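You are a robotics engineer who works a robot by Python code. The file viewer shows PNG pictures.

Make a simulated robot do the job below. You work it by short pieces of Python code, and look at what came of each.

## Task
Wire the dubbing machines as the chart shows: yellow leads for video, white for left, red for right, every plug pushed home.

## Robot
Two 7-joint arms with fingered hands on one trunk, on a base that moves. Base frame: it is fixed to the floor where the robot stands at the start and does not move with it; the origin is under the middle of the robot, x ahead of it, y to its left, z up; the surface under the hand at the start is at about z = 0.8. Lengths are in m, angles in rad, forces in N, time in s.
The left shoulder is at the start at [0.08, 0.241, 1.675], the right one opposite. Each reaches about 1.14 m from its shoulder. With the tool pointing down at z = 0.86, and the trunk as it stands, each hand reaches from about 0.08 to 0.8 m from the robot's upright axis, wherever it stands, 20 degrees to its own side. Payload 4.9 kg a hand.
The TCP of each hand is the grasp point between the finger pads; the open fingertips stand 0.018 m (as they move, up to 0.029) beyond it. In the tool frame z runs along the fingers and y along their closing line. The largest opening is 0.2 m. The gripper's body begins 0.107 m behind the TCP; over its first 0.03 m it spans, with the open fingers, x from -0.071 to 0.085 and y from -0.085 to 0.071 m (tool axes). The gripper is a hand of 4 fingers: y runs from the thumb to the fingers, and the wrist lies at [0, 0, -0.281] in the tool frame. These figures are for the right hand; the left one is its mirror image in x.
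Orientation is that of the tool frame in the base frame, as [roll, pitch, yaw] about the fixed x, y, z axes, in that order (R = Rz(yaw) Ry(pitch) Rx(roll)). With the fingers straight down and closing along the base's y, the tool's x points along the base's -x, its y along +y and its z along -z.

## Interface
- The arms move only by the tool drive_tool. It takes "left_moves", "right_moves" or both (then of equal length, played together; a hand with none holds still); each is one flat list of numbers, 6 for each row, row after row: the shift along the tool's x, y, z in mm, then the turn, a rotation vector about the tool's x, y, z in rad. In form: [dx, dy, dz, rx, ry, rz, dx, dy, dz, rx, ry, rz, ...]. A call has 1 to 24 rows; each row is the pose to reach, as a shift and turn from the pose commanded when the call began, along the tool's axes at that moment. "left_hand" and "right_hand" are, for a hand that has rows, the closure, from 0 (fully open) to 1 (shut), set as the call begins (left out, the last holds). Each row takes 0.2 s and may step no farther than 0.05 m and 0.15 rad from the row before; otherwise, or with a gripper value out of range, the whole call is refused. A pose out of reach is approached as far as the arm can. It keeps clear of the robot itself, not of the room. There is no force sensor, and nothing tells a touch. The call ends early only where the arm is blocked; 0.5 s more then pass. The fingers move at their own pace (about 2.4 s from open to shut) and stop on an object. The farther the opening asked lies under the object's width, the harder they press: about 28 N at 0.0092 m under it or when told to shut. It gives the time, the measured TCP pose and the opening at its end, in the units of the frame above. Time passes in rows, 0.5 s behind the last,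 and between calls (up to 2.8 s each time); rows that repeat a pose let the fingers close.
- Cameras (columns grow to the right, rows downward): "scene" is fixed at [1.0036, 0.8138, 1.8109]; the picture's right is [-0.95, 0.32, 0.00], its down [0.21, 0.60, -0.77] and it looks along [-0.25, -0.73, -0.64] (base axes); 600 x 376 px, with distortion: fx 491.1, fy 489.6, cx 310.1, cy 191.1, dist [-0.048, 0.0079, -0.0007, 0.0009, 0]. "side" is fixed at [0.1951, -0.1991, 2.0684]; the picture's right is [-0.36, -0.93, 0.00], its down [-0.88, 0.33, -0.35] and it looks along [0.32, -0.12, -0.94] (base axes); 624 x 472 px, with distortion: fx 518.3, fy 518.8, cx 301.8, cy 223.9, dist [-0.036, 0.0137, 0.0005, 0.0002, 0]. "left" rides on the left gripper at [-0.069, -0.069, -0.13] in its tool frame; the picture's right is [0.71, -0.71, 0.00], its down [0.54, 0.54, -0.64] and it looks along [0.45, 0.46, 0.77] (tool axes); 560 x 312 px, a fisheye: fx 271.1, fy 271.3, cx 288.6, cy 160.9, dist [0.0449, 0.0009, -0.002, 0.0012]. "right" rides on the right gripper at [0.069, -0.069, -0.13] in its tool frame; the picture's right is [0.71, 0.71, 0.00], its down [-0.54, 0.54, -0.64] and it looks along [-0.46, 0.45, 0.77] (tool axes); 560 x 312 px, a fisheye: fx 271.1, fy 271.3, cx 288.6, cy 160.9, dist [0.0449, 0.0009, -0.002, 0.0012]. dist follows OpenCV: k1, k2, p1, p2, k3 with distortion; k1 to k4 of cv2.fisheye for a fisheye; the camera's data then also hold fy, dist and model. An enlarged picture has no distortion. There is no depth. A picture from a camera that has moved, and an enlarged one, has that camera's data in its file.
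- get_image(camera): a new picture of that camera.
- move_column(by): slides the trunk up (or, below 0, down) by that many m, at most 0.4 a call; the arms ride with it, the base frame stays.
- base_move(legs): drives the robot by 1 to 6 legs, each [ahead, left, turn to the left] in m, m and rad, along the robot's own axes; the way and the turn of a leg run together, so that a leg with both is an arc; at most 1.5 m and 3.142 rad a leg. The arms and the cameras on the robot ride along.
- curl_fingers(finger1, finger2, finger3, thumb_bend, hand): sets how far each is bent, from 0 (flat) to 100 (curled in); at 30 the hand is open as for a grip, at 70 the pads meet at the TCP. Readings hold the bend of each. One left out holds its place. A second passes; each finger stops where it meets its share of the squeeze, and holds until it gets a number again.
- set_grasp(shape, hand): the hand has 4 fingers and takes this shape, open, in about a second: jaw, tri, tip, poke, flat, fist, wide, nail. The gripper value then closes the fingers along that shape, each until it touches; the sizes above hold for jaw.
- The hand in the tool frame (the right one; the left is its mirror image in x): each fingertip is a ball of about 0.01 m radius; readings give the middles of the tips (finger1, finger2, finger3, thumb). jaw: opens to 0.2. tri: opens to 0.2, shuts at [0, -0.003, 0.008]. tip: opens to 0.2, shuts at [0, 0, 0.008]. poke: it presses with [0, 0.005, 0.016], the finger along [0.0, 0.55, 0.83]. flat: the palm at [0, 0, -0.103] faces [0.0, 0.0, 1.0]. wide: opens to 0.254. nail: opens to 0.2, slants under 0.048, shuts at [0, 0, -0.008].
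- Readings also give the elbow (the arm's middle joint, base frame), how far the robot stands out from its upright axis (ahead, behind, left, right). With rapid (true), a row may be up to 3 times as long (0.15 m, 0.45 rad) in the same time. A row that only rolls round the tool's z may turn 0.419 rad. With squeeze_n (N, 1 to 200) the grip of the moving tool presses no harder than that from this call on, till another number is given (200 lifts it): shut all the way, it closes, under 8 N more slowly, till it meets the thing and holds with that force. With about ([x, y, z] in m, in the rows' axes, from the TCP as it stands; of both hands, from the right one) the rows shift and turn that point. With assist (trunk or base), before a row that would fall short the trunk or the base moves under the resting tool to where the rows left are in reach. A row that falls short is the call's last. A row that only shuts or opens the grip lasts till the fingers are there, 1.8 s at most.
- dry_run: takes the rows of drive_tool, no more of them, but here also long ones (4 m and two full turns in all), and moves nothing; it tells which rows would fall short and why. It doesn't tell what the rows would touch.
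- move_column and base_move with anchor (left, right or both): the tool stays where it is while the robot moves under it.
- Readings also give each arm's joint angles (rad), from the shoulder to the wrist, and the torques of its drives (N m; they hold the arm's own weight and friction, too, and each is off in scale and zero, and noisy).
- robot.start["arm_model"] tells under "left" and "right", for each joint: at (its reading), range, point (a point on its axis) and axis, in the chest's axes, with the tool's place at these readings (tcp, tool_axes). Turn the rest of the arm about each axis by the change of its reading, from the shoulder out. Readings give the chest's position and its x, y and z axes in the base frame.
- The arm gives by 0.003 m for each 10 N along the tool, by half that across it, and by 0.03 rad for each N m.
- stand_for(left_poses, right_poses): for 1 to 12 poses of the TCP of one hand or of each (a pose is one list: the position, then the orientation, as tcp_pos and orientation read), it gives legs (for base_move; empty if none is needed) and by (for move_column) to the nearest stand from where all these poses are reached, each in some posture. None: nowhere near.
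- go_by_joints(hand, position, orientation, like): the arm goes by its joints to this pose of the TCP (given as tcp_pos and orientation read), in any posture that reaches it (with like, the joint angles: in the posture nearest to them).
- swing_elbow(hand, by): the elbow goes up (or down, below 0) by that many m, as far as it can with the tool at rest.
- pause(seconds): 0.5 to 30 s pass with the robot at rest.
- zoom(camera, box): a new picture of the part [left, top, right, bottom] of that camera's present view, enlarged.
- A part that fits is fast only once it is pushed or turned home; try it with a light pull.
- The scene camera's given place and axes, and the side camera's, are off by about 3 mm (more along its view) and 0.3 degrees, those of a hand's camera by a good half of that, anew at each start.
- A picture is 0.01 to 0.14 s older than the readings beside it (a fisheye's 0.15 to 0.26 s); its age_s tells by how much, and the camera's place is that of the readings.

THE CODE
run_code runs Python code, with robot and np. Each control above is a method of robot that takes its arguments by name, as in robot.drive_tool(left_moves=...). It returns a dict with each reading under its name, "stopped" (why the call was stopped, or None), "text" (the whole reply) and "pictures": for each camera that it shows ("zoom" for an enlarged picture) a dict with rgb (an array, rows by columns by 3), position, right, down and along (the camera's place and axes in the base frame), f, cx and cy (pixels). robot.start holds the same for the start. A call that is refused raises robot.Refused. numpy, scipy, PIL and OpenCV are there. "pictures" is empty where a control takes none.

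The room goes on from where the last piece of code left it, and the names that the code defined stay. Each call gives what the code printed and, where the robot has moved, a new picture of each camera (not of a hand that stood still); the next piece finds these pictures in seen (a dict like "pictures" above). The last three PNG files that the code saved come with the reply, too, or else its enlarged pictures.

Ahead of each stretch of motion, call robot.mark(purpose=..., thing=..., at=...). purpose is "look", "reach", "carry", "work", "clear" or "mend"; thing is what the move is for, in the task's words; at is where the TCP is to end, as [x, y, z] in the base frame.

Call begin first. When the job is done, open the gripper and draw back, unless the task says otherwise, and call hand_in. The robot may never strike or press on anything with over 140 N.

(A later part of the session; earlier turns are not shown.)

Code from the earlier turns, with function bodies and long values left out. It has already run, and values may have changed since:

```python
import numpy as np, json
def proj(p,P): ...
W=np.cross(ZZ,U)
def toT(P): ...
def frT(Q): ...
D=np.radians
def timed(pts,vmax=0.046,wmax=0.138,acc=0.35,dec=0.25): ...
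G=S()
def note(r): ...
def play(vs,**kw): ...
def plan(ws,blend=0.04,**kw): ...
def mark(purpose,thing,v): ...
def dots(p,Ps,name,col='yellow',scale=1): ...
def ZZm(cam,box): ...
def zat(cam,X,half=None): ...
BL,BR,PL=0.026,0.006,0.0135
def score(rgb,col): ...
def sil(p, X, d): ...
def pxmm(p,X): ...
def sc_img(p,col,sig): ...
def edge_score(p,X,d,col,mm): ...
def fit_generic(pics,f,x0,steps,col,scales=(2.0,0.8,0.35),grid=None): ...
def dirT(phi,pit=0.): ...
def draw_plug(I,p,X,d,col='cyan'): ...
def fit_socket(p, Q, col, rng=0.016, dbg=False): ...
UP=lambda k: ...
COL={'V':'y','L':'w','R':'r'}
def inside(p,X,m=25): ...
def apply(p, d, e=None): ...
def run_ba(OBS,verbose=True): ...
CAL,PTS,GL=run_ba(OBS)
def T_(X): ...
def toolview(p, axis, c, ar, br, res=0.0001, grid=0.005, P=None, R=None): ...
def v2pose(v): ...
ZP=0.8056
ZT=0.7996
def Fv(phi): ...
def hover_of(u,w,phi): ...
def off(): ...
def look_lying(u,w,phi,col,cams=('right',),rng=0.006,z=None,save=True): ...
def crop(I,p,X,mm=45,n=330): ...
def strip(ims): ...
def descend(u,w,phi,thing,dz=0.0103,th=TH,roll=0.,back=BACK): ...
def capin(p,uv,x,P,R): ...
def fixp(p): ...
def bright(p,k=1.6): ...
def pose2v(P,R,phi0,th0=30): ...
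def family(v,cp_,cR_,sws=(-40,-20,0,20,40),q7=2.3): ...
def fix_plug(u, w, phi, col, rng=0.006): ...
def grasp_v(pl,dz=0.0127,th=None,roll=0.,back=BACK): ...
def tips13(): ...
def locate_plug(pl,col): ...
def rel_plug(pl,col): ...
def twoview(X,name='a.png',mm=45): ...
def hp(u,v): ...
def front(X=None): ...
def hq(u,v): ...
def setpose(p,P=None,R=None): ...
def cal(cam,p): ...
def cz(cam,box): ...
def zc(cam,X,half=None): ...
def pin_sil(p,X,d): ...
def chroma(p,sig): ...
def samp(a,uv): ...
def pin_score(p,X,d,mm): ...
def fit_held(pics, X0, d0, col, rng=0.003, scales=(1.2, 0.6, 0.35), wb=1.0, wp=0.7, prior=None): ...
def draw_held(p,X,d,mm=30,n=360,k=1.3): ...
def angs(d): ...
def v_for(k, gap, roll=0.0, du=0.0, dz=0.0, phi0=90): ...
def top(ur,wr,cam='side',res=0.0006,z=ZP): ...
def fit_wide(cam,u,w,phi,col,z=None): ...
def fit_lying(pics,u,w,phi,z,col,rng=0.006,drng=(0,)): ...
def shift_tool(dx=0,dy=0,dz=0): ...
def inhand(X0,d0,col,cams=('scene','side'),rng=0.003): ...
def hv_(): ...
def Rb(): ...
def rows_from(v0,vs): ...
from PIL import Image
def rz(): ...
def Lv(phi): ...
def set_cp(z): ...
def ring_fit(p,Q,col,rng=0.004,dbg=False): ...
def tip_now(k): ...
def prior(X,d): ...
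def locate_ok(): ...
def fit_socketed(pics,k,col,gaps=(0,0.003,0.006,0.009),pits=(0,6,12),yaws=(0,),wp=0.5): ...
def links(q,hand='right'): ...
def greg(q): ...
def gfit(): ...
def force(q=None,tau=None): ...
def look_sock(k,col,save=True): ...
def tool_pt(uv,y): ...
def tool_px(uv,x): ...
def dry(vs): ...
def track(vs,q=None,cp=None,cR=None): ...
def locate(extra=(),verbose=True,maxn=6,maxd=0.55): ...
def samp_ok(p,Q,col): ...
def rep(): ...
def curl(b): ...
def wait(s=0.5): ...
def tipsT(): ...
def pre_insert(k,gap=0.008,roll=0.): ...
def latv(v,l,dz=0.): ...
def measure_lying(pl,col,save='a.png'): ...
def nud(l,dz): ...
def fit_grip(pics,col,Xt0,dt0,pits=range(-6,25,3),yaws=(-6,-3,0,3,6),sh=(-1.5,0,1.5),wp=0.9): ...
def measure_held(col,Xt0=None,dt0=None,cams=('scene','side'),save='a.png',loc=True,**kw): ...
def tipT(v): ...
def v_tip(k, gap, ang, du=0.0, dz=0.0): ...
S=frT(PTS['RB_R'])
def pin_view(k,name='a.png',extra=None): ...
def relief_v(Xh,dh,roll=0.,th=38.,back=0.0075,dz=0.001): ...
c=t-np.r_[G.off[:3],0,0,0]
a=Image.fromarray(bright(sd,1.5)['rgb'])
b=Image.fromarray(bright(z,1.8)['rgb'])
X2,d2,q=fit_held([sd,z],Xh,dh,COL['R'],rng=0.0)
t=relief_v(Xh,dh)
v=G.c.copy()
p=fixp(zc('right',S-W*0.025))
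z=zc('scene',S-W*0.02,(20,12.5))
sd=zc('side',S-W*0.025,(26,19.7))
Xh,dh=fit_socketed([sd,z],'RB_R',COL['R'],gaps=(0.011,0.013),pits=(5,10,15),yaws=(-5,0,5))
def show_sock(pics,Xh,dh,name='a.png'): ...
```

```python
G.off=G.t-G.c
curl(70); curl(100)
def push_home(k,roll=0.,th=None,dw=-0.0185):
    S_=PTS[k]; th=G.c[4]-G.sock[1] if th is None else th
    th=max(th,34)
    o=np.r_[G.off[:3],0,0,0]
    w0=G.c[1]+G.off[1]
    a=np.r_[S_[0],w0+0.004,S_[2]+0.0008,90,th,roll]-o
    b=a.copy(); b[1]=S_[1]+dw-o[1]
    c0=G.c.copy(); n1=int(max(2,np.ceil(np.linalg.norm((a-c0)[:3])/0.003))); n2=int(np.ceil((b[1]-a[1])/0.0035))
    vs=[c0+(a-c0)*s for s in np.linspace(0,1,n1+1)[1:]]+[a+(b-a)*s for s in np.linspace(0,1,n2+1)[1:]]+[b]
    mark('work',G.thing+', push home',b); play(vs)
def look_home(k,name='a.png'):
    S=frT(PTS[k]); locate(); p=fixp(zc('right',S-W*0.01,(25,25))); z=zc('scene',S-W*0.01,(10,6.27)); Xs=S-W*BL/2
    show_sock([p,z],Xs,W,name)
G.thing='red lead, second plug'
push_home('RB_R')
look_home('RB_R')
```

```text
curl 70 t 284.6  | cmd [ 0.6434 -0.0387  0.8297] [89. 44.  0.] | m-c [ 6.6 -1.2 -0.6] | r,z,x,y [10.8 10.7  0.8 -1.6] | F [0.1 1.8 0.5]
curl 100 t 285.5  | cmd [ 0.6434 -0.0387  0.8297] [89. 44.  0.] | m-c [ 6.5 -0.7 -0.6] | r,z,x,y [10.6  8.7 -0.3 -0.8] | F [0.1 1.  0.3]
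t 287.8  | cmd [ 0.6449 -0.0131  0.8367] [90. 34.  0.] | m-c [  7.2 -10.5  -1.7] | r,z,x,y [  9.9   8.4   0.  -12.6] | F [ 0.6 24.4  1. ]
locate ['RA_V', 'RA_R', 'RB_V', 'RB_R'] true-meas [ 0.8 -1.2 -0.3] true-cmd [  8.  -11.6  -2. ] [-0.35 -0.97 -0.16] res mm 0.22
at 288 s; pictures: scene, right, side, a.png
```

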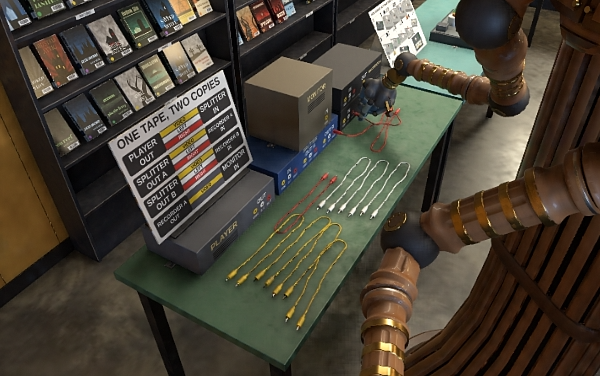

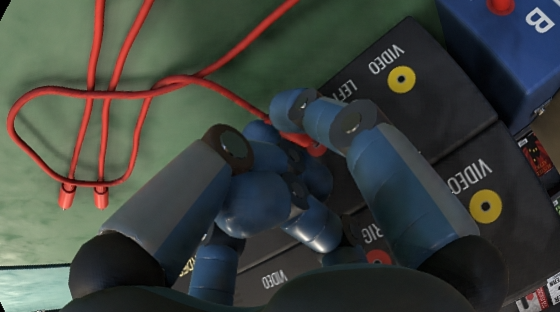

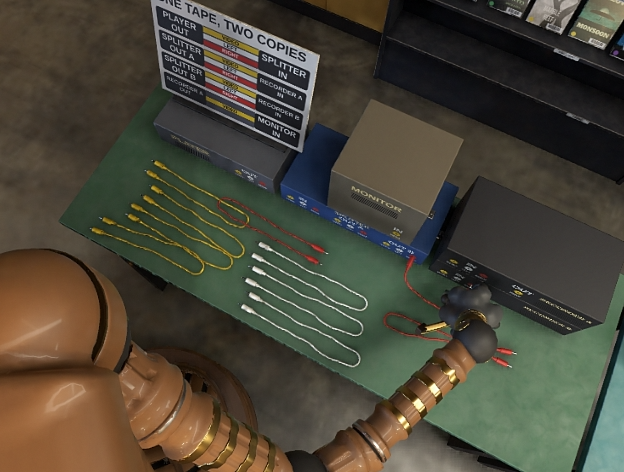

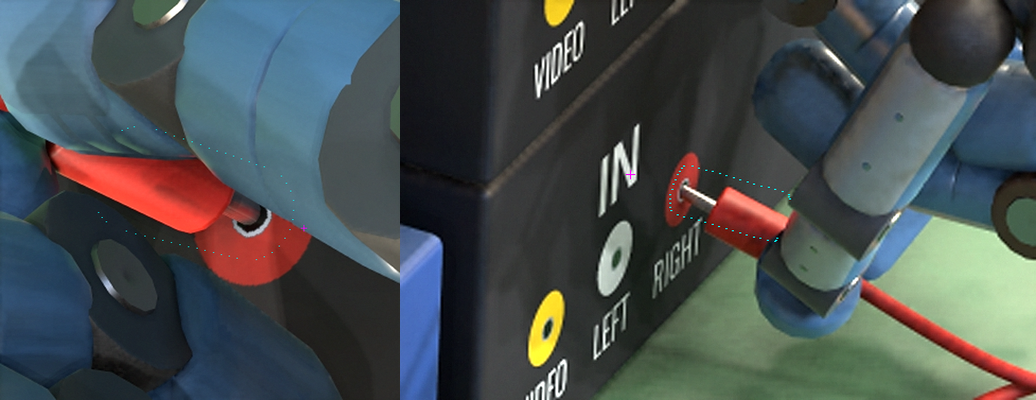

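```python
v=G.c.copy(); v[1]=-0.036; v[2]+=0.001
mark('mend','red lead, second plug, level it',v)
c0=G.c.copy(); play([c0+(v-c0)*s for s in (0.25,0.5,0.75,1)])
def look_sock3(k,col,gaps=(0.005,0.008,0.011,0.013),name='a.png'):
    S=frT(PTS[k]); locate()
    p=fixp(zc('right',S-W*0.02)); z=zc('scene',S-W*0.02,(20,12.5)); sd=zc('side',S-W*0.02,(26,19.7))
    Xh,dh=fit_socketed([sd,z],k,col,gaps=gaps,pits=(-5,0,5,10),yaws=(-5,0,5))
    show_sock([p,z,sd],Xh,dh,name)
    print('relief in tool',np.round(G.tR.T@(Xh-dh*0.0205-G.tP)*1000,1),'tips',np.round(np.mean(tipsT(),0)+[0,0,ZT]-PTS[k],4)); return Xh,dh
Xh,dh=look_sock3('RB_R',COL['R'])
```

```text
t 289.7  | cmd [ 0.6449 -0.036   0.8377] [90. 34.  0.] | m-c [ 5.8 -1.4 -1.2] | r,z,x,y [ 9.6  8.4 -0.1 -1.1] | F [-0.3 -1.5  0.1]
locate ['RA_V', 'RA_R', 'RB_V', 'RB_R'] true-meas [-0.   1.2  0.5] true-cmd [ 5.8 -0.3 -0.7] [-0.13  0.05 -0.15] res mm 0.21
gap mm 9.5 pitch 5.8 yaw 1.4 score 0.31
relief in tool [-1.1 -4.9 11.7] tips [ 0.     -0.0415  0.0005]
at 290 s; pictures: scene, right, side, a.png
```

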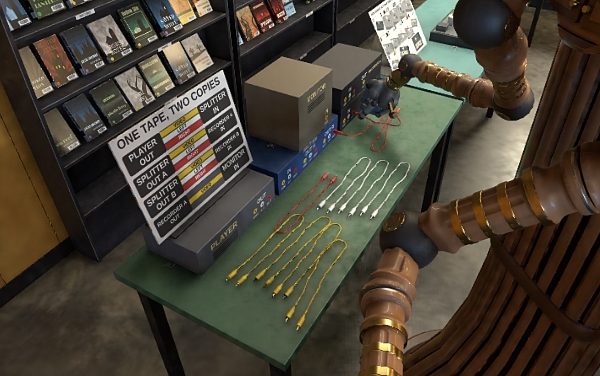

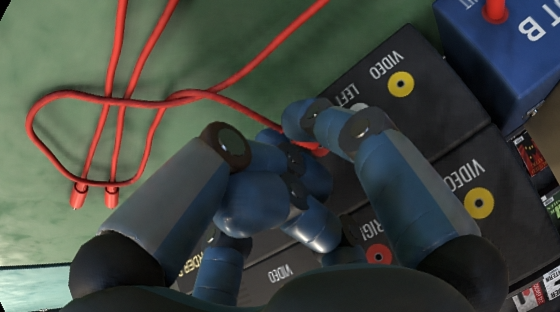

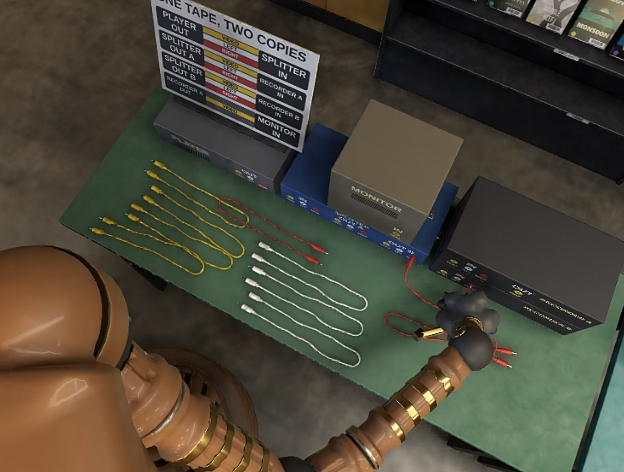

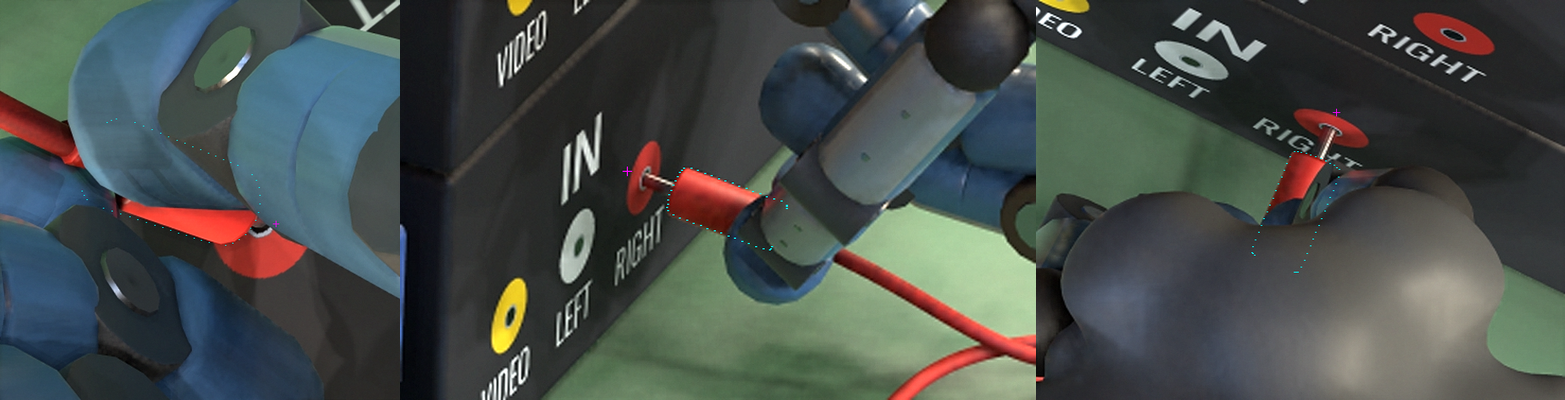

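```python
G.off=G.t-G.c
v=G.c.copy(); v[1]+=0.001
curl(66.5)
Xh,dh=look_sock3('RB_R',COL['R'],gaps=(0.008,0.0095,0.011))
t=relief_v(Xh,dh,back=0.0075,dz=0.0); t[4]=36+G.sock[1]
v=G.c.copy(); v[:3]+=t[:3]-G.t[:3]; v[3]=90; v[4]=t[4]; print(v-G.c)
play([(G.c+v)/2,v])
Xh,dh=look_sock3('RB_R',COL['R'],gaps=(0.008,0.0095,0.011))
```

```text
curl 66.5 t 291.6  | cmd [ 0.6449 -0.036   0.8377] [90. 34.  0.] | m-c [ 5.6 -1.5 -1.5] | r,z,x,y [19.8  8.2  0.1 -0.1] | F [ 0.3  0.2 -0.2]
locate ['RA_V', 'RA_R', 'RB_V', 'RB_R'] true-meas [ 0.9 -0.   0.6] true-cmd [ 6.5 -1.5 -1. ] [-0.13 -0.04 -0.15] res mm 0.22
gap mm 9.6 pitch 5.6 yaw 0.9 score 0.30
relief in tool [ 0.  -3.7 12. ] tips [ 0.0006 -0.0421  0.001 ]
[-0.     -0.0008 -0.0054  0.      7.6045  0.    ]
t 292.5  | cmd [ 0.6449 -0.0368  0.8323] [90.  41.6  0. ] | m-c [ 4.7 -2.  -0.3] | r,z,x,y [19.8  8.2  0.1 -0.1] | F [ 0.3  0.3 -0.4]
locate ['RA_V', 'RB_V', 'RA_R', 'RB_R'] true-meas [ 0.9  0.6 -0.4] true-cmd [ 5.6 -1.4 -0.7] [-0.07  0.12 -0.05] res mm 0.17
gap mm 9.6 pitch 5.5 yaw 0.7 score 0.46
relief in tool [-0.8 -0.2  8. ] tips [-0.0004 -0.0427 -0.0042]
at 293 s; pictures: scene, right, side, a.png
```

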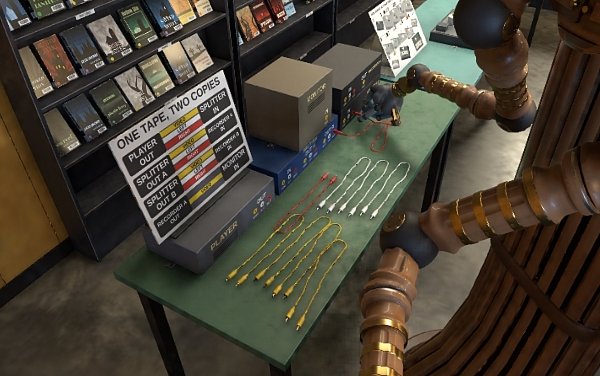

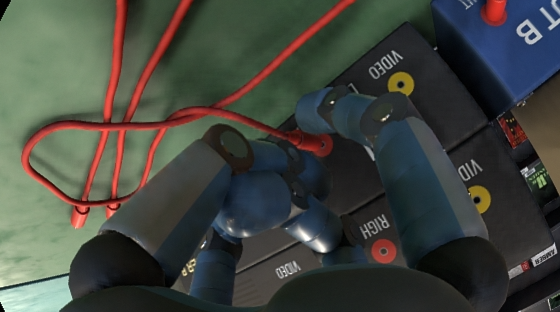

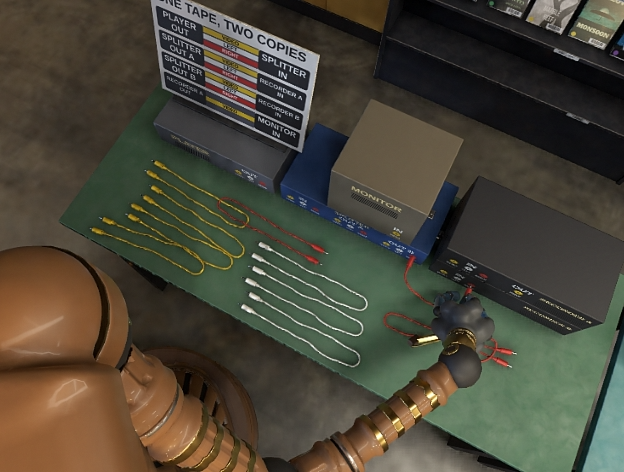

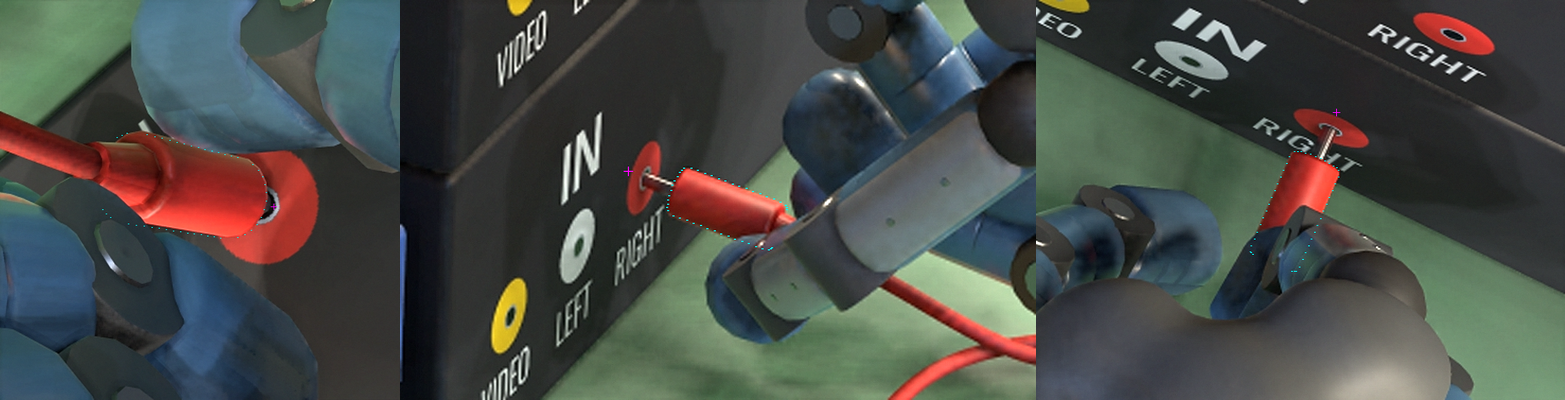

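```python
G.off=G.t-G.c
curl(70); curl(100)
c0=G.c.copy(); a=c0.copy(); a[:3]+=[0,0.0005,0.0043]; a[4]-=5.5
b=a.copy(); b[1]+=0.005
mark('work','red lead, second plug, push home',b)
play([c0+(a-c0)*0.5,a,a+(b-a)*0.3,a+(b-a)*0.65,b])
Xh,dh=look_sock3('RB_R',COL['R'],gaps=(0.003,0.005,0.007,0.009))
```

```text
curl 70 t 293.8  | cmd [ 0.6449 -0.0368  0.8323] [90.  41.6  0. ] | m-c [ 5.4 -2.3  0.9] | r,z,x,y [10.9 10.   0.   0.2] | F [ 0.2  2.6 -0.1]
curl 100 t 294.8  | cmd [ 0.6449 -0.0368  0.8323] [90.  41.6  0. ] | m-c [ 3.3 -1.4 -0.1] | r,z,x,y [11.4  9.4 -0.2 -0.3] | F [-0.2  1.5  0.5]
t 296.1  | cmd [ 0.6449 -0.0313  0.8366] [90.  36.1  0. ] | m-c [ 4.4 -2.7 -1.1] | r,z,x,y [10.3  8.8  0.6 -1.9] | F [ 0.3  5.1 -0. ]
locate ['RA_V', 'RB_V', 'RA_R', 'RB_L', 'RB_R'] true-meas [ 0.7 -0.3  0.5] true-cmd [ 5.2 -3.  -0.6] [-0.01  0.19  0.11] res mm 0.27
gap mm 6.9 pitch 4.1 yaw -0.1 score 0.38
relief in tool [-0.6 -3.1  9.9] tips [-0.0013 -0.0399 -0.0013]
at 296 s; pictures: scene, right, side, a.png
```

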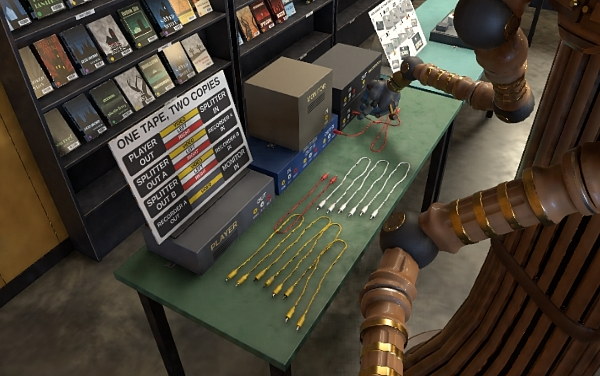

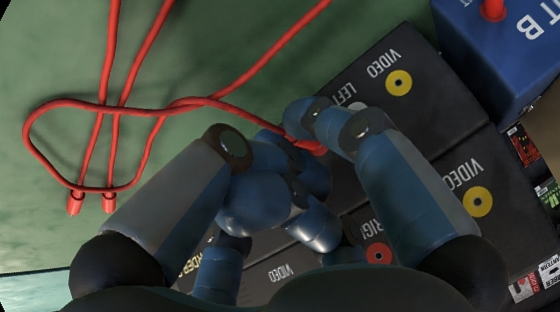

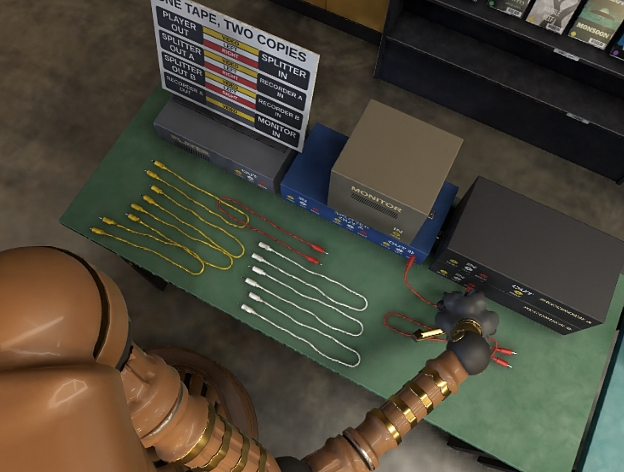

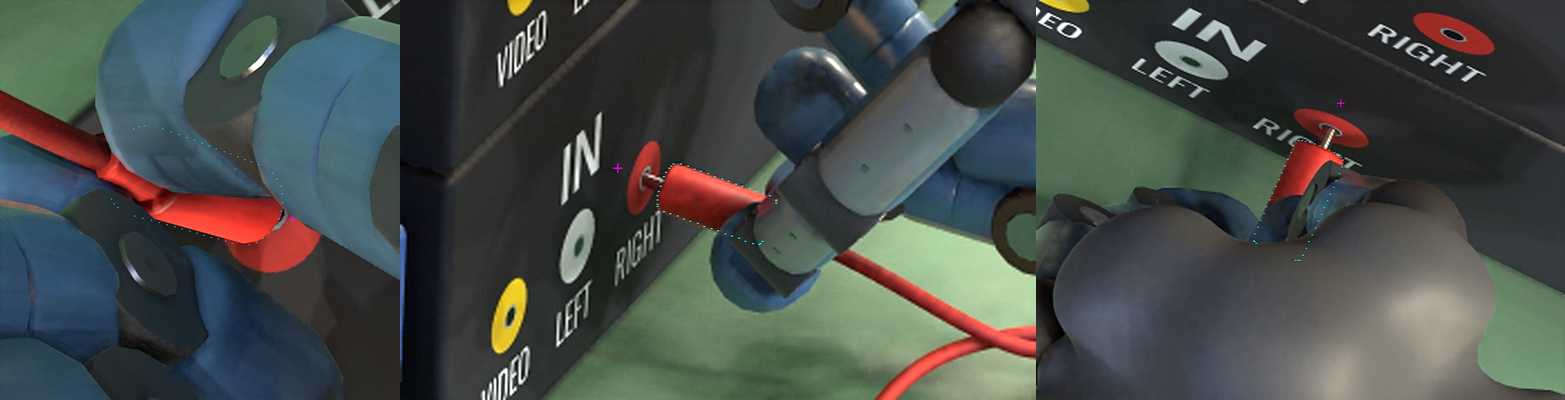

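```python
c0=G.c.copy(); a=c0.copy(); a[:3]+=[0.0005,0.0005,0.0028]
b=a.copy(); b[1]+=0.005; b[2]+=0.0005
play([a,a+(b-a)*0.3,a+(b-a)*0.65,b])
Xh,dh=look_sock3('RB_R',COL['R'],gaps=(0.0,0.002,0.004,0.006))
```

```text
t 297.0  | cmd [ 0.6454 -0.0258  0.8399] [90.  36.1  0. ] | m-c [ 4.5 -4.4 -2.1] | r,z,x,y [10.1  8.8  0.7 -3.6] | F [0.2 8.1 1. ]
locate ['RA_V', 'RA_R', 'RB_V', 'RB_L', 'RB_R'] true-meas [ 1.  -0.9  1.1] true-cmd [ 5.5 -5.3 -1. ] [-0.14 -0.09  0.09] res mm 0.34
gap mm -1.4 pitch 1.8 yaw 0.6 score 0.32
relief in tool [-0.1  0.3 13.6] tips [-0.0006 -0.0381  0.0005]
at 297 s; pictures: scene, right, side, a.png
```

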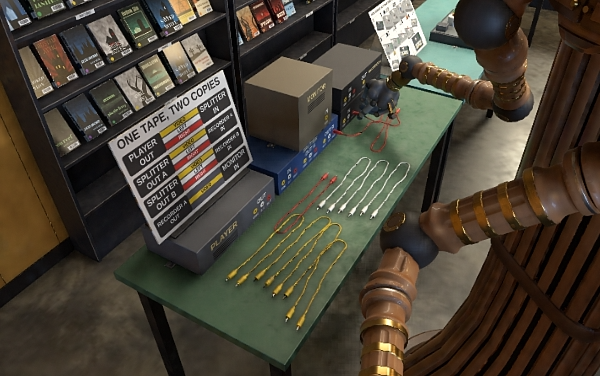

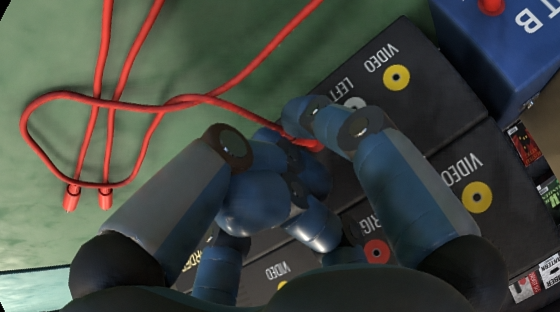

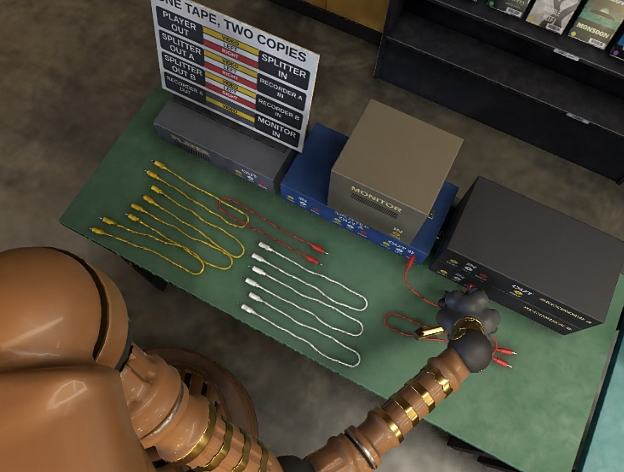

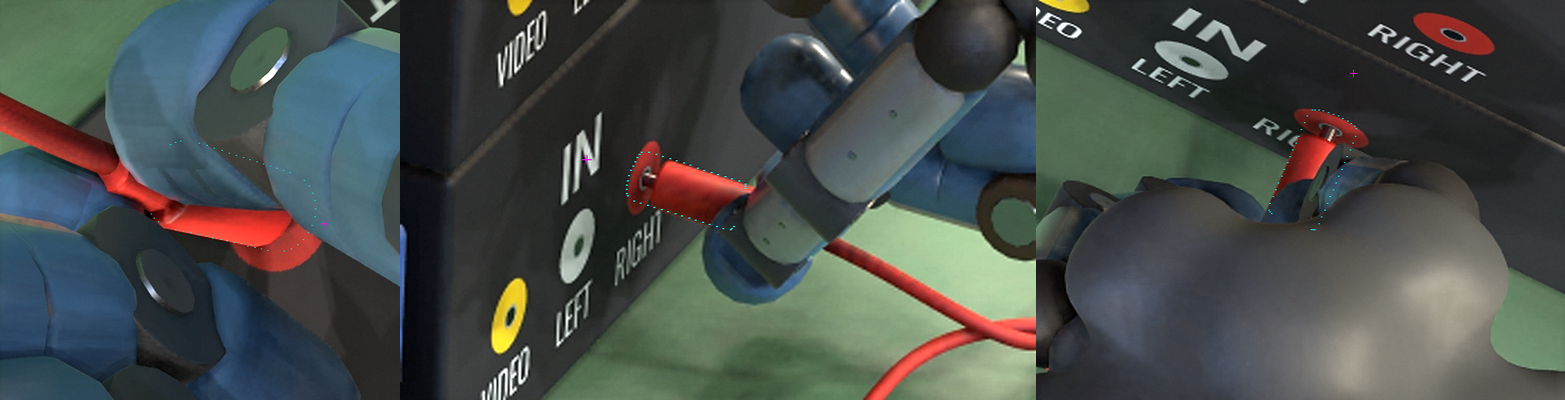

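```python
c0=G.c.copy(); b=c0.copy(); b[:3]+=[0,0.0125,0.0018]
play([c0+(b-c0)*s for s in (0.2,0.4,0.6,0.8,1,1)])
look_home('RB_R')
```

```text
t 298.5  | cmd [ 0.6454 -0.0133  0.8417] [90.  36.1  0. ] | m-c [ 5.4 -6.8 -0.3] | r,z,x,y [10.1  8.4  0.7 -6.7] | F [ 0.8 15.9 -0.4]
locate ['RA_V', 'RA_R', 'RB_V', 'RB_L', 'RB_R', 'RO_V'] true-meas [ 0.5 -1.2 -0.7] true-cmd [ 5.9 -8.1 -1. ] [-0.13 -0.25  0.2 ] res mm 0.47
at 299 s; pictures: scene, right, side, a.png
```

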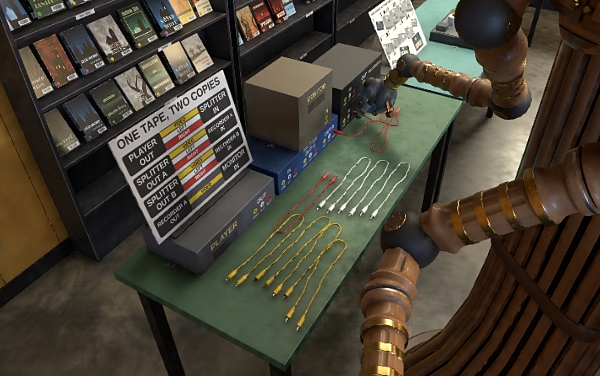

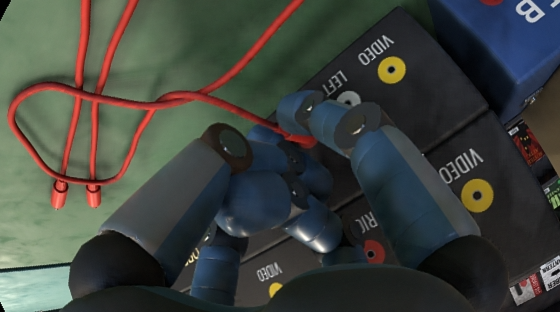

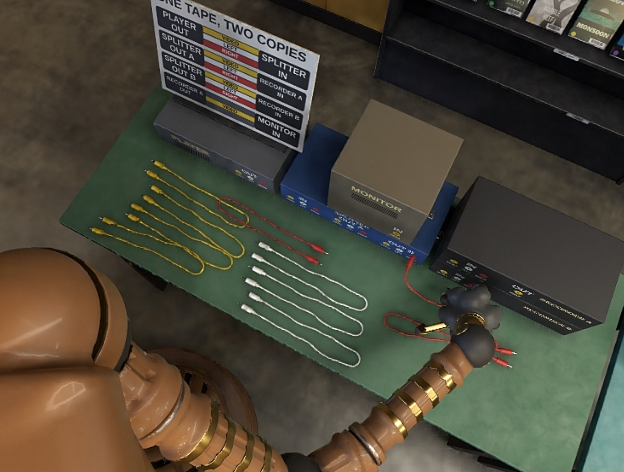

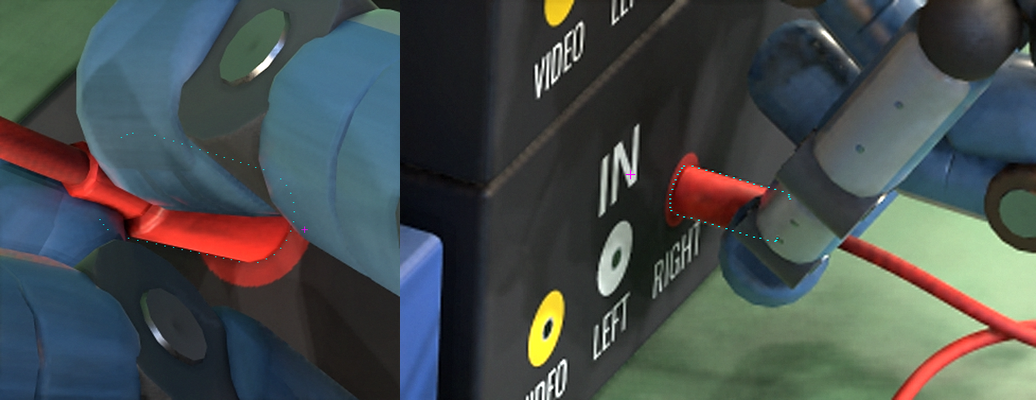

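```python
p0=zc('scene',S-W*0.01,(10,6.27))
c0=G.c.copy(); b=c0.copy(); b[:3]+=[0,0.003,0.0004]
play([(c0+b)/2,b,b])
p1=zc('scene',S-W*0.01,(10,6.27))
mark('work','red lead, second plug, light pull',G.c)
c0=G.c.copy(); b=c0.copy(); b[:3]+=[0,-0.022,-0.004]
play([c0+(b-c0)*s for s in (0.25,0.5,0.75,0.9,1)])
p2=zc('scene',S-W*0.01,(10,6.27))
def sock_crop(z,k,f=5):
    S=frT(PTS[k]); u,v=proj(z,S)[0]; h=int(pxmm(z,S)*11); box=[int(u)-h,int(v)-h,int(u)+int(1.5*h),int(v)+int(1.2*h)]
    a=Image.fromarray(bright(z,1.8)['rgb']).crop(box); return a.resize((a.width*f,a.height*f),Image.BICUBIC)
strip([sock_crop(p,'RB_R') for p in (p0,p1,p2)]).save('a.png')
```

```text
t 299.3  | cmd [ 0.6454 -0.0103  0.8421] [90.  36.1  0. ] | m-c [ 5.1 -9.4 -0.6] | r,z,x,y [10.4  8.8  0.1 -7.9] | F [ 1.9 20.5 -0.9]
t 300.7  | cmd [ 0.6454 -0.0323  0.8381] [90.  36.1  0. ] | m-c [2.6 2.6 0.2] | r,z,x,y [10.8  9.2 -0.1  1.4] | F [-0.2 -3.9  0.7]
at 301 s; pictures: scene, right, side, a.png
```

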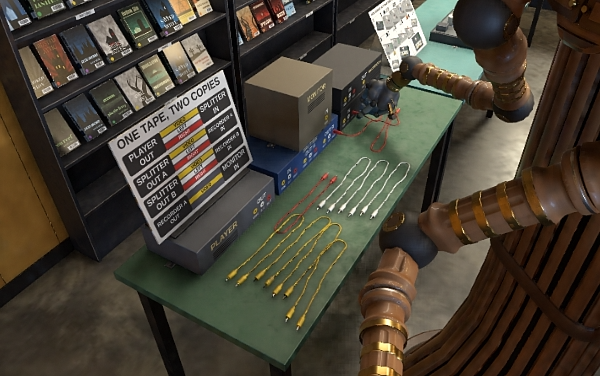

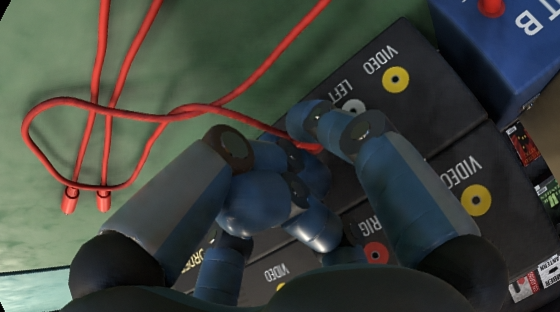

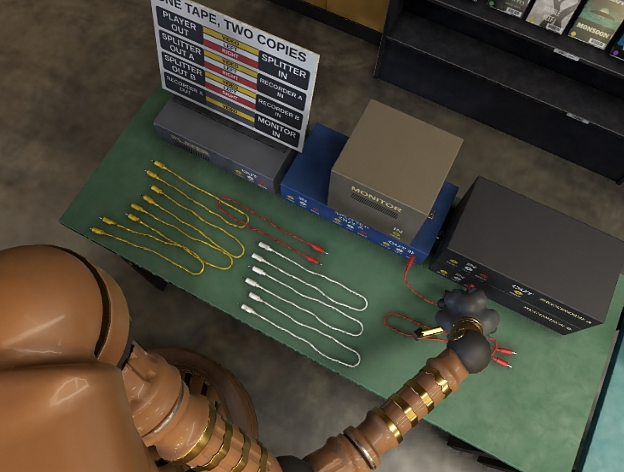

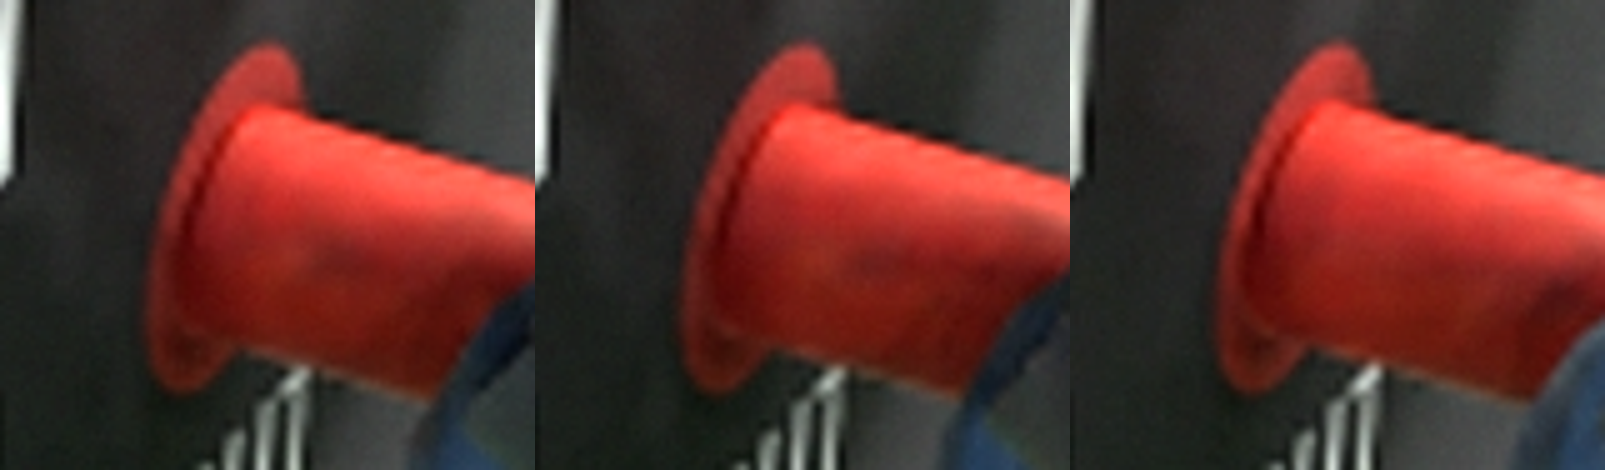

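```python
G.used.add('RB_R')
set_cp(0.0)
OFF0=np.array([0.0053,-0.001,-0.0014,0,0,0])
THP=40.
def nominal(th=THP,ahead=0.007,d=0.0108):
    dt=np.array([0,np.cos(D(th)),np.sin(D(th))]);up=np.array([0,np.sin(D(th)),-np.cos(D(th))])
    return np.array([0,0,-0.0093])+ahead*dt-d*up,dt
def pose_for(Xt,Q,ang):
    v=np.r_[0,0,0,ang];P,R=v2pose(v);return np.r_[np.array(Q)-toT(P+R@Xt),ang]
def pick_pose(pl,roll=0.,lat=0.,dz=0.,th=THP,ahead=0.007,z=ZP):
    return pose_for(nominal(th,ahead)[0],np.array([pl[0],pl[1],z+dz])+Lv(pl[2])*lat,[pl[2],th,roll])
def go_hover(pl,thing,roll=0.,via=(),leave=True,th=THP):
    G.thing=thing
    h=pick_pose(pl,roll,dz=0.034,th=th)-OFF0
    ws=[]
    if leave:
        up=G.c.copy(); up[:3]+=[0,-0.035,0.035]; ws.append(up)
    vs=plan(ws+list(via)+[h],blend=0.05)
    if not dry(vs): return False
    if leave:
        mark('clear',G.prev,up); 
        if G.sq!=4:
            v=G.c.copy(); v[1]+=0.003; play([v],squeeze_n=4)
        curl(45); vs=plan(ws+list(via)+[h],blend=0.05)
    mark('reach',thing,h); play(vs); return True
_play=play
def play(vs,**kw):
    if 'squeeze_n' in kw: G.sq=kw['squeeze_n']
    return _play(vs,**kw)
G.sq=200
def see_lying(pl,col,fixed=None,save='a.png'):
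    X=frT([pl[0],pl[1],ZP])
    locate(extra=[(*pl,col)] if fixed else ())
    pics=[fixp(zc('right',X,(30,30))),zc('scene',X,(20,12.5)),zc('side',X,(20,15))]
    x,q=fit_lying([pics[0]],*pl,ZP,col,0.003)
    print('hand-cam plug',np.round(x,4),round(float(q),2),'vs given mm',np.round((x-pl)[:2]*1000,1),round(x[2]-pl[2],1))
    if save: strip([draw_held(a,frT([x[0],x[1],ZP]),dirT(x[2]),mm=45,n=400,k=1.2) for a in pics]).save(save)
    return x
def pick(pl,col,roll=0.,lat=0.,shift=0.,th=THP,ahead=0.007,sq=15,z=ZP,lift=0.028):
    off=0.6*(G.t-G.c)+0.4*np.r_[(G.m-G.c)[:3]+[0.0005,0,-0.0004],(G.t-G.c)[3:]]
    off=G.t-G.c
    B=pick_pose(pl,roll,lat,0,th,ahead,z)-off; A=B.copy(); A[2]+=0.0145
    mark('reach',G.thing,B)
    curl(100); r1=rz()[0]
    n=int(np.clip(round(((r1-0.030)/0.0125-0.8)/0.2),2,20)); c0=G.c.copy()
    s=np.linspace(0,1,n+1)[1:]; s=1-(1-s)**1.5
    play([c0+(A-c0)*x for x in s]); r2=rz()[0]
    n=int(np.clip(round(((r2-0.0035-0.0185)/0.0045-0.25)/0.2),2,20))
    play([A+(B-A)*x for x in np.linspace(0,1,n+1)[1:]],squeeze_n=1); r3=rz()[0]
    if r3>0.0215: wait(0.5)
    Pz=B.copy(); Pz[2]-=0.0035; Pz[:3]+=Lv(pl[2])*shift
    Lf=Pz.copy(); Lf[2]+=lift
    mark('carry',G.thing,Lf)
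    play([B,Pz,Pz]+[Pz+(Lf-Pz)*x for x in (0.12,0.35,0.62,0.87,1)],squeeze_n=sq)
    Xt,dt=nominal(th,ahead,0.0085); Xt[2]+=rz()[1]+0.0093
    return measure_held(col,Xt,dt,pits=(-3,0,3,6,9),yaws=(-3,0,3))
top((-0.3,0.52),(-0.34,0.02),'side',res=0.0006).save('a.png')
print(toT(np.array([0.1951,-0.1991,2.0684])),toT(np.array([1.0036,0.8138,1.8109])))
pl=fix_plug(0.1505,-0.136,180,COL['L'],rng=0.003); print(pl)
```

```text
[ 0.4245 -0.4478  2.0684] [-0.851  -0.6772  1.8109]
plug [([0.1502, -0.1358, 178.9512], 0.79), ([0.1518, -0.1357, 180.3438], 0.41)]
[  0.1502  -0.1358 178.9512]
at 301 s; pictures: a.png
```

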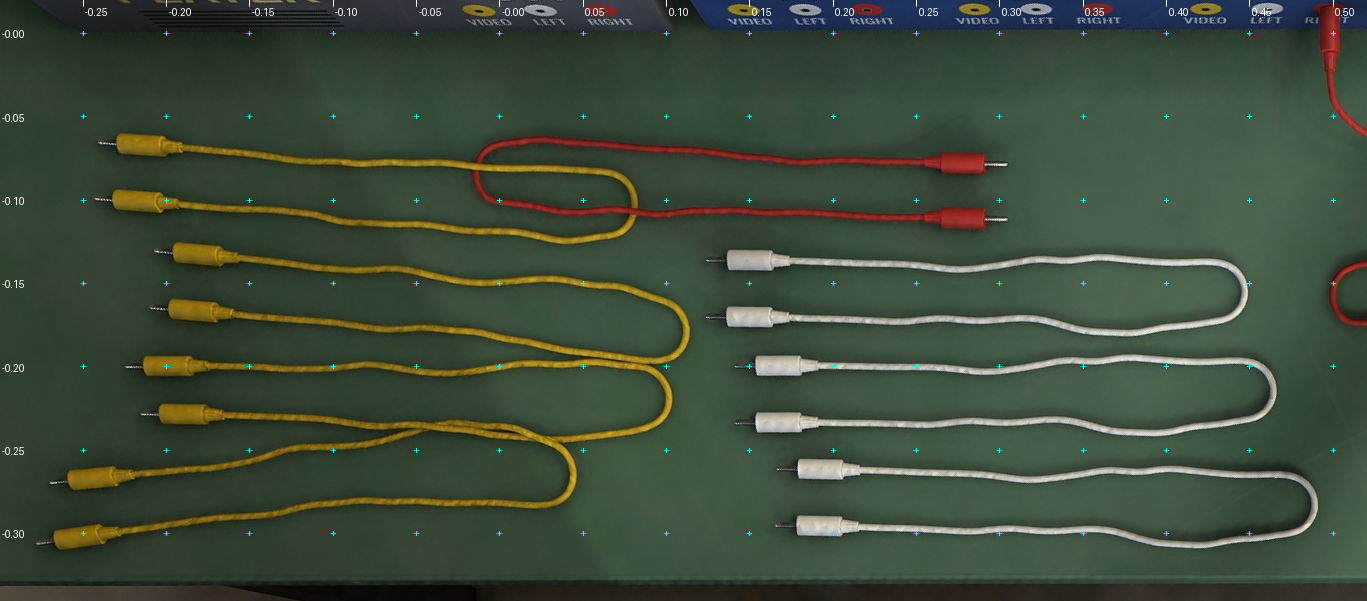

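```python
G.prev='red lead, second plug'
ok=go_hover(pl,'white lead, first plug',roll=4,via=[np.array([0.42,-0.125,0.885,130,40,2])])
if ok: pl=see_lying(pl,COL['L'],fixed=True)
```

```text
every row is in reach
t 301.3  | cmd [ 0.6454 -0.034   0.8445] [90.  36.1 -0. ] | m-c [ 4.5 -0.6 -1. ] | r,z,x,y [10.7  9.5 -0.1  0.8] | F [ 0.6 -0.8 -0.3]
curl 45 t 302.6  | cmd [ 0.6454 -0.034   0.8445] [90.  36.1 -0. ] | m-c [ 4.7 -0.7 -1.1] | r,z,x,y [15.8  9.5 -0.4  0.3] | F [ 0.  -0.1 -0. ]
t 306.3  | cmd [ 0.1459 -0.1345  0.8447] [179.  40.   4.] | m-c [ 3.6 -0.9  0.3] | r,z,x,y [32.   8.6 -0.1 -0. ] | F [0.1 0.2 0.6]
locate ['SA_V', 'plug'] true-meas [ 0.6 -0.2 -1.3] true-cmd [ 4.2 -1.2 -0.9] [ 0.25 -0.15  0.07] res mm 0.09
hand-cam plug [  0.1503  -0.1357 178.9064] 0.65 vs given mm [0.1 0.1] -0.0
at 306 s; pictures: scene, right, side, a.png
```

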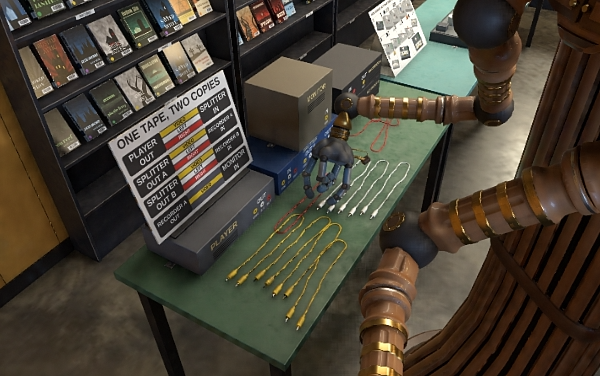

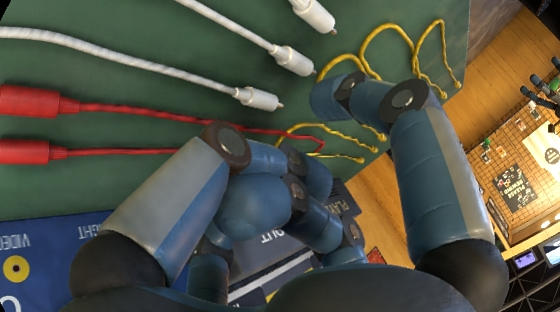

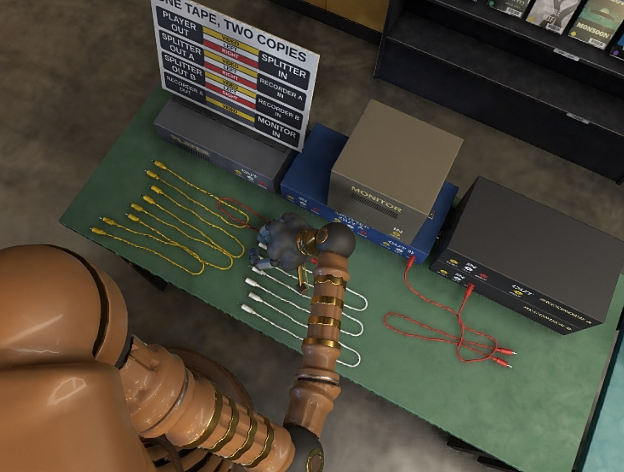

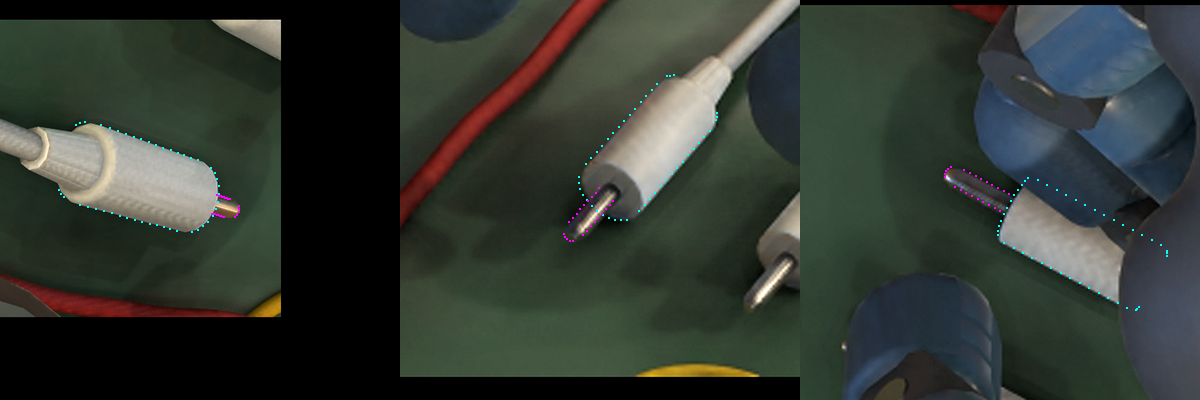

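```python
VS=0.0080   # closing speed of a tip in the slow mode, m/s
def zline(r): return np.interp(r,[0.0124,0.0185,0.023,0.03,0.04,0.06],[-0.0095,-0.0057,-0.003,0.001,0.005,0.010])
def pick(pl,col,roll=0.,lat=0.,shift=0.,th=THP,ahead=0.007,sq=7.9,z=ZP,lift=0.028,dz=0.,look=True):
    off=G.t-G.c
    B=pick_pose(pl,roll,lat,dz,th,ahead,z)-off; A=B.copy(); A[2]+=0.02
    mark('reach',G.thing,B)
    curl(100); c0=G.c.copy()
    play([c0+(A-c0)*x for x in (0.45,0.85,1)],squeeze_n=sq); r2=rz()[0]
    T=(r2-0.0128)/VS-0.1-0.25      # commanded time of the closure
    Pz=B.copy(); Pz[2]-=0.0035; Pz[:3]+=Lv(pl[2])*shift
    Lf=Pz.copy(); Lf[2]+=lift
    n=max(2,int(round((T-0.35)/0.2))); vs=[]
    for i in range(1,n+1):
        s=i/n; vs.append(A+(B-A)*(1-(1-s)**1.6))
    vs+=[B,B,(B+Pz)/2,Pz,Pz]
    print('rows',n,'T',round(T,2))
    if len(vs)<=19:
        mark('carry',G.thing,Lf); play(vs+[Pz+(Lf-Pz)*x for x in (0.12,0.35,0.62,0.87,1)])
    else:
        play(vs); mark('carry',G.thing,Lf); play([Pz+(Lf-Pz)*x for x in (0.12,0.35,0.62,0.87,1)])
    Xt,dt=nominal(th,ahead,0.0085); Xt[2]+=rz()[1]+0.0093
    return measure_held(col,Xt,dt,pits=(-3,0,3,6,9),yaws=(-3,0,3))
off=G.t-G.c
curl(38)
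h=pick_pose(pl,4,-0.0025,0.034)-off
play([(G.c+h)/2,h,h,h],squeeze_n=200)
G.t=G.c+off
Xh,dh,pics=pick(pl,COL['L'],roll=4,lat=-0.0025,shift=-0.003,dz=0.0005)
```

```text
curl 38 t 307.6  | cmd [ 0.1459 -0.1345  0.8447] [179.  40.   4.] | m-c [ 3.8 -0.8  0.3] | r,z,x,y [43.5 11.  -0.2 -0.1] | F [ 0.1 -0.1  0.4]
t 308.9  | cmd [ 0.1471 -0.1318  0.8442] [178.7  40.2   3.9] | m-c [ 4.5 -0.6 -0.5] | r,z,x,y [85.8  9.4 -1.1  0.2] | F [ 0.2 -0.1  0.5]
curl 100 t 310.2  | cmd [ 0.1471 -0.1318  0.8442] [178.7  40.2   3.9] | m-c [ 4.5 -0.7 -0.5] | r,z,x,y [37.6  4.1 -1.6 -0.2] | F [ 0.2 -0.1  0.6]
t 311.3  | cmd [ 0.1471 -0.1318  0.8307] [178.7  40.2   3.9] | m-c [ 4.  -0.7 -1.6] | r,z,x,y [17.5 -5.8 -1.7  0. ] | F [ 0.1 -0.4  1. ]
rows 2 T 0.24
t 314.2  | cmd [ 0.1472 -0.1288  0.8352] [178.7  40.2   3.9] | m-c [ 4.3 -2.8 -0.9] | r,z,x,y [ 10.6 -11.8   0.6   1.4] | F [-0.3 -0.5  0.5]
locate ['SA_V'] true-meas [-0.1 -0.2 -0.6] true-cmd [ 4.2 -3.  -1.5] [-0.09 -0.05 -0.12] res mm 0.05
plug [ 0.1526 -0.1318  0.8387] [176.3  -1.6] tool [ 0.3  2.4 -4.6] [-0.042  0.748  0.662] ahead of balls 6.5 below 3.8 [(0.01, 0.03), (0.0, 0.23), (0.0, 0.09)] [(np.float64(-0.091), [-0.5, 4.5, -0.3, -1.5, -2.4]), (np.float64(-0.09), [-0.6, 4.5, -0.3, -1.8, -2.6]), (np.float64(-0.09), [-0.6, 4.7, -0.2, -1.5, -2.4])]
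at 314 s; pictures: scene, right, side, a.png
```

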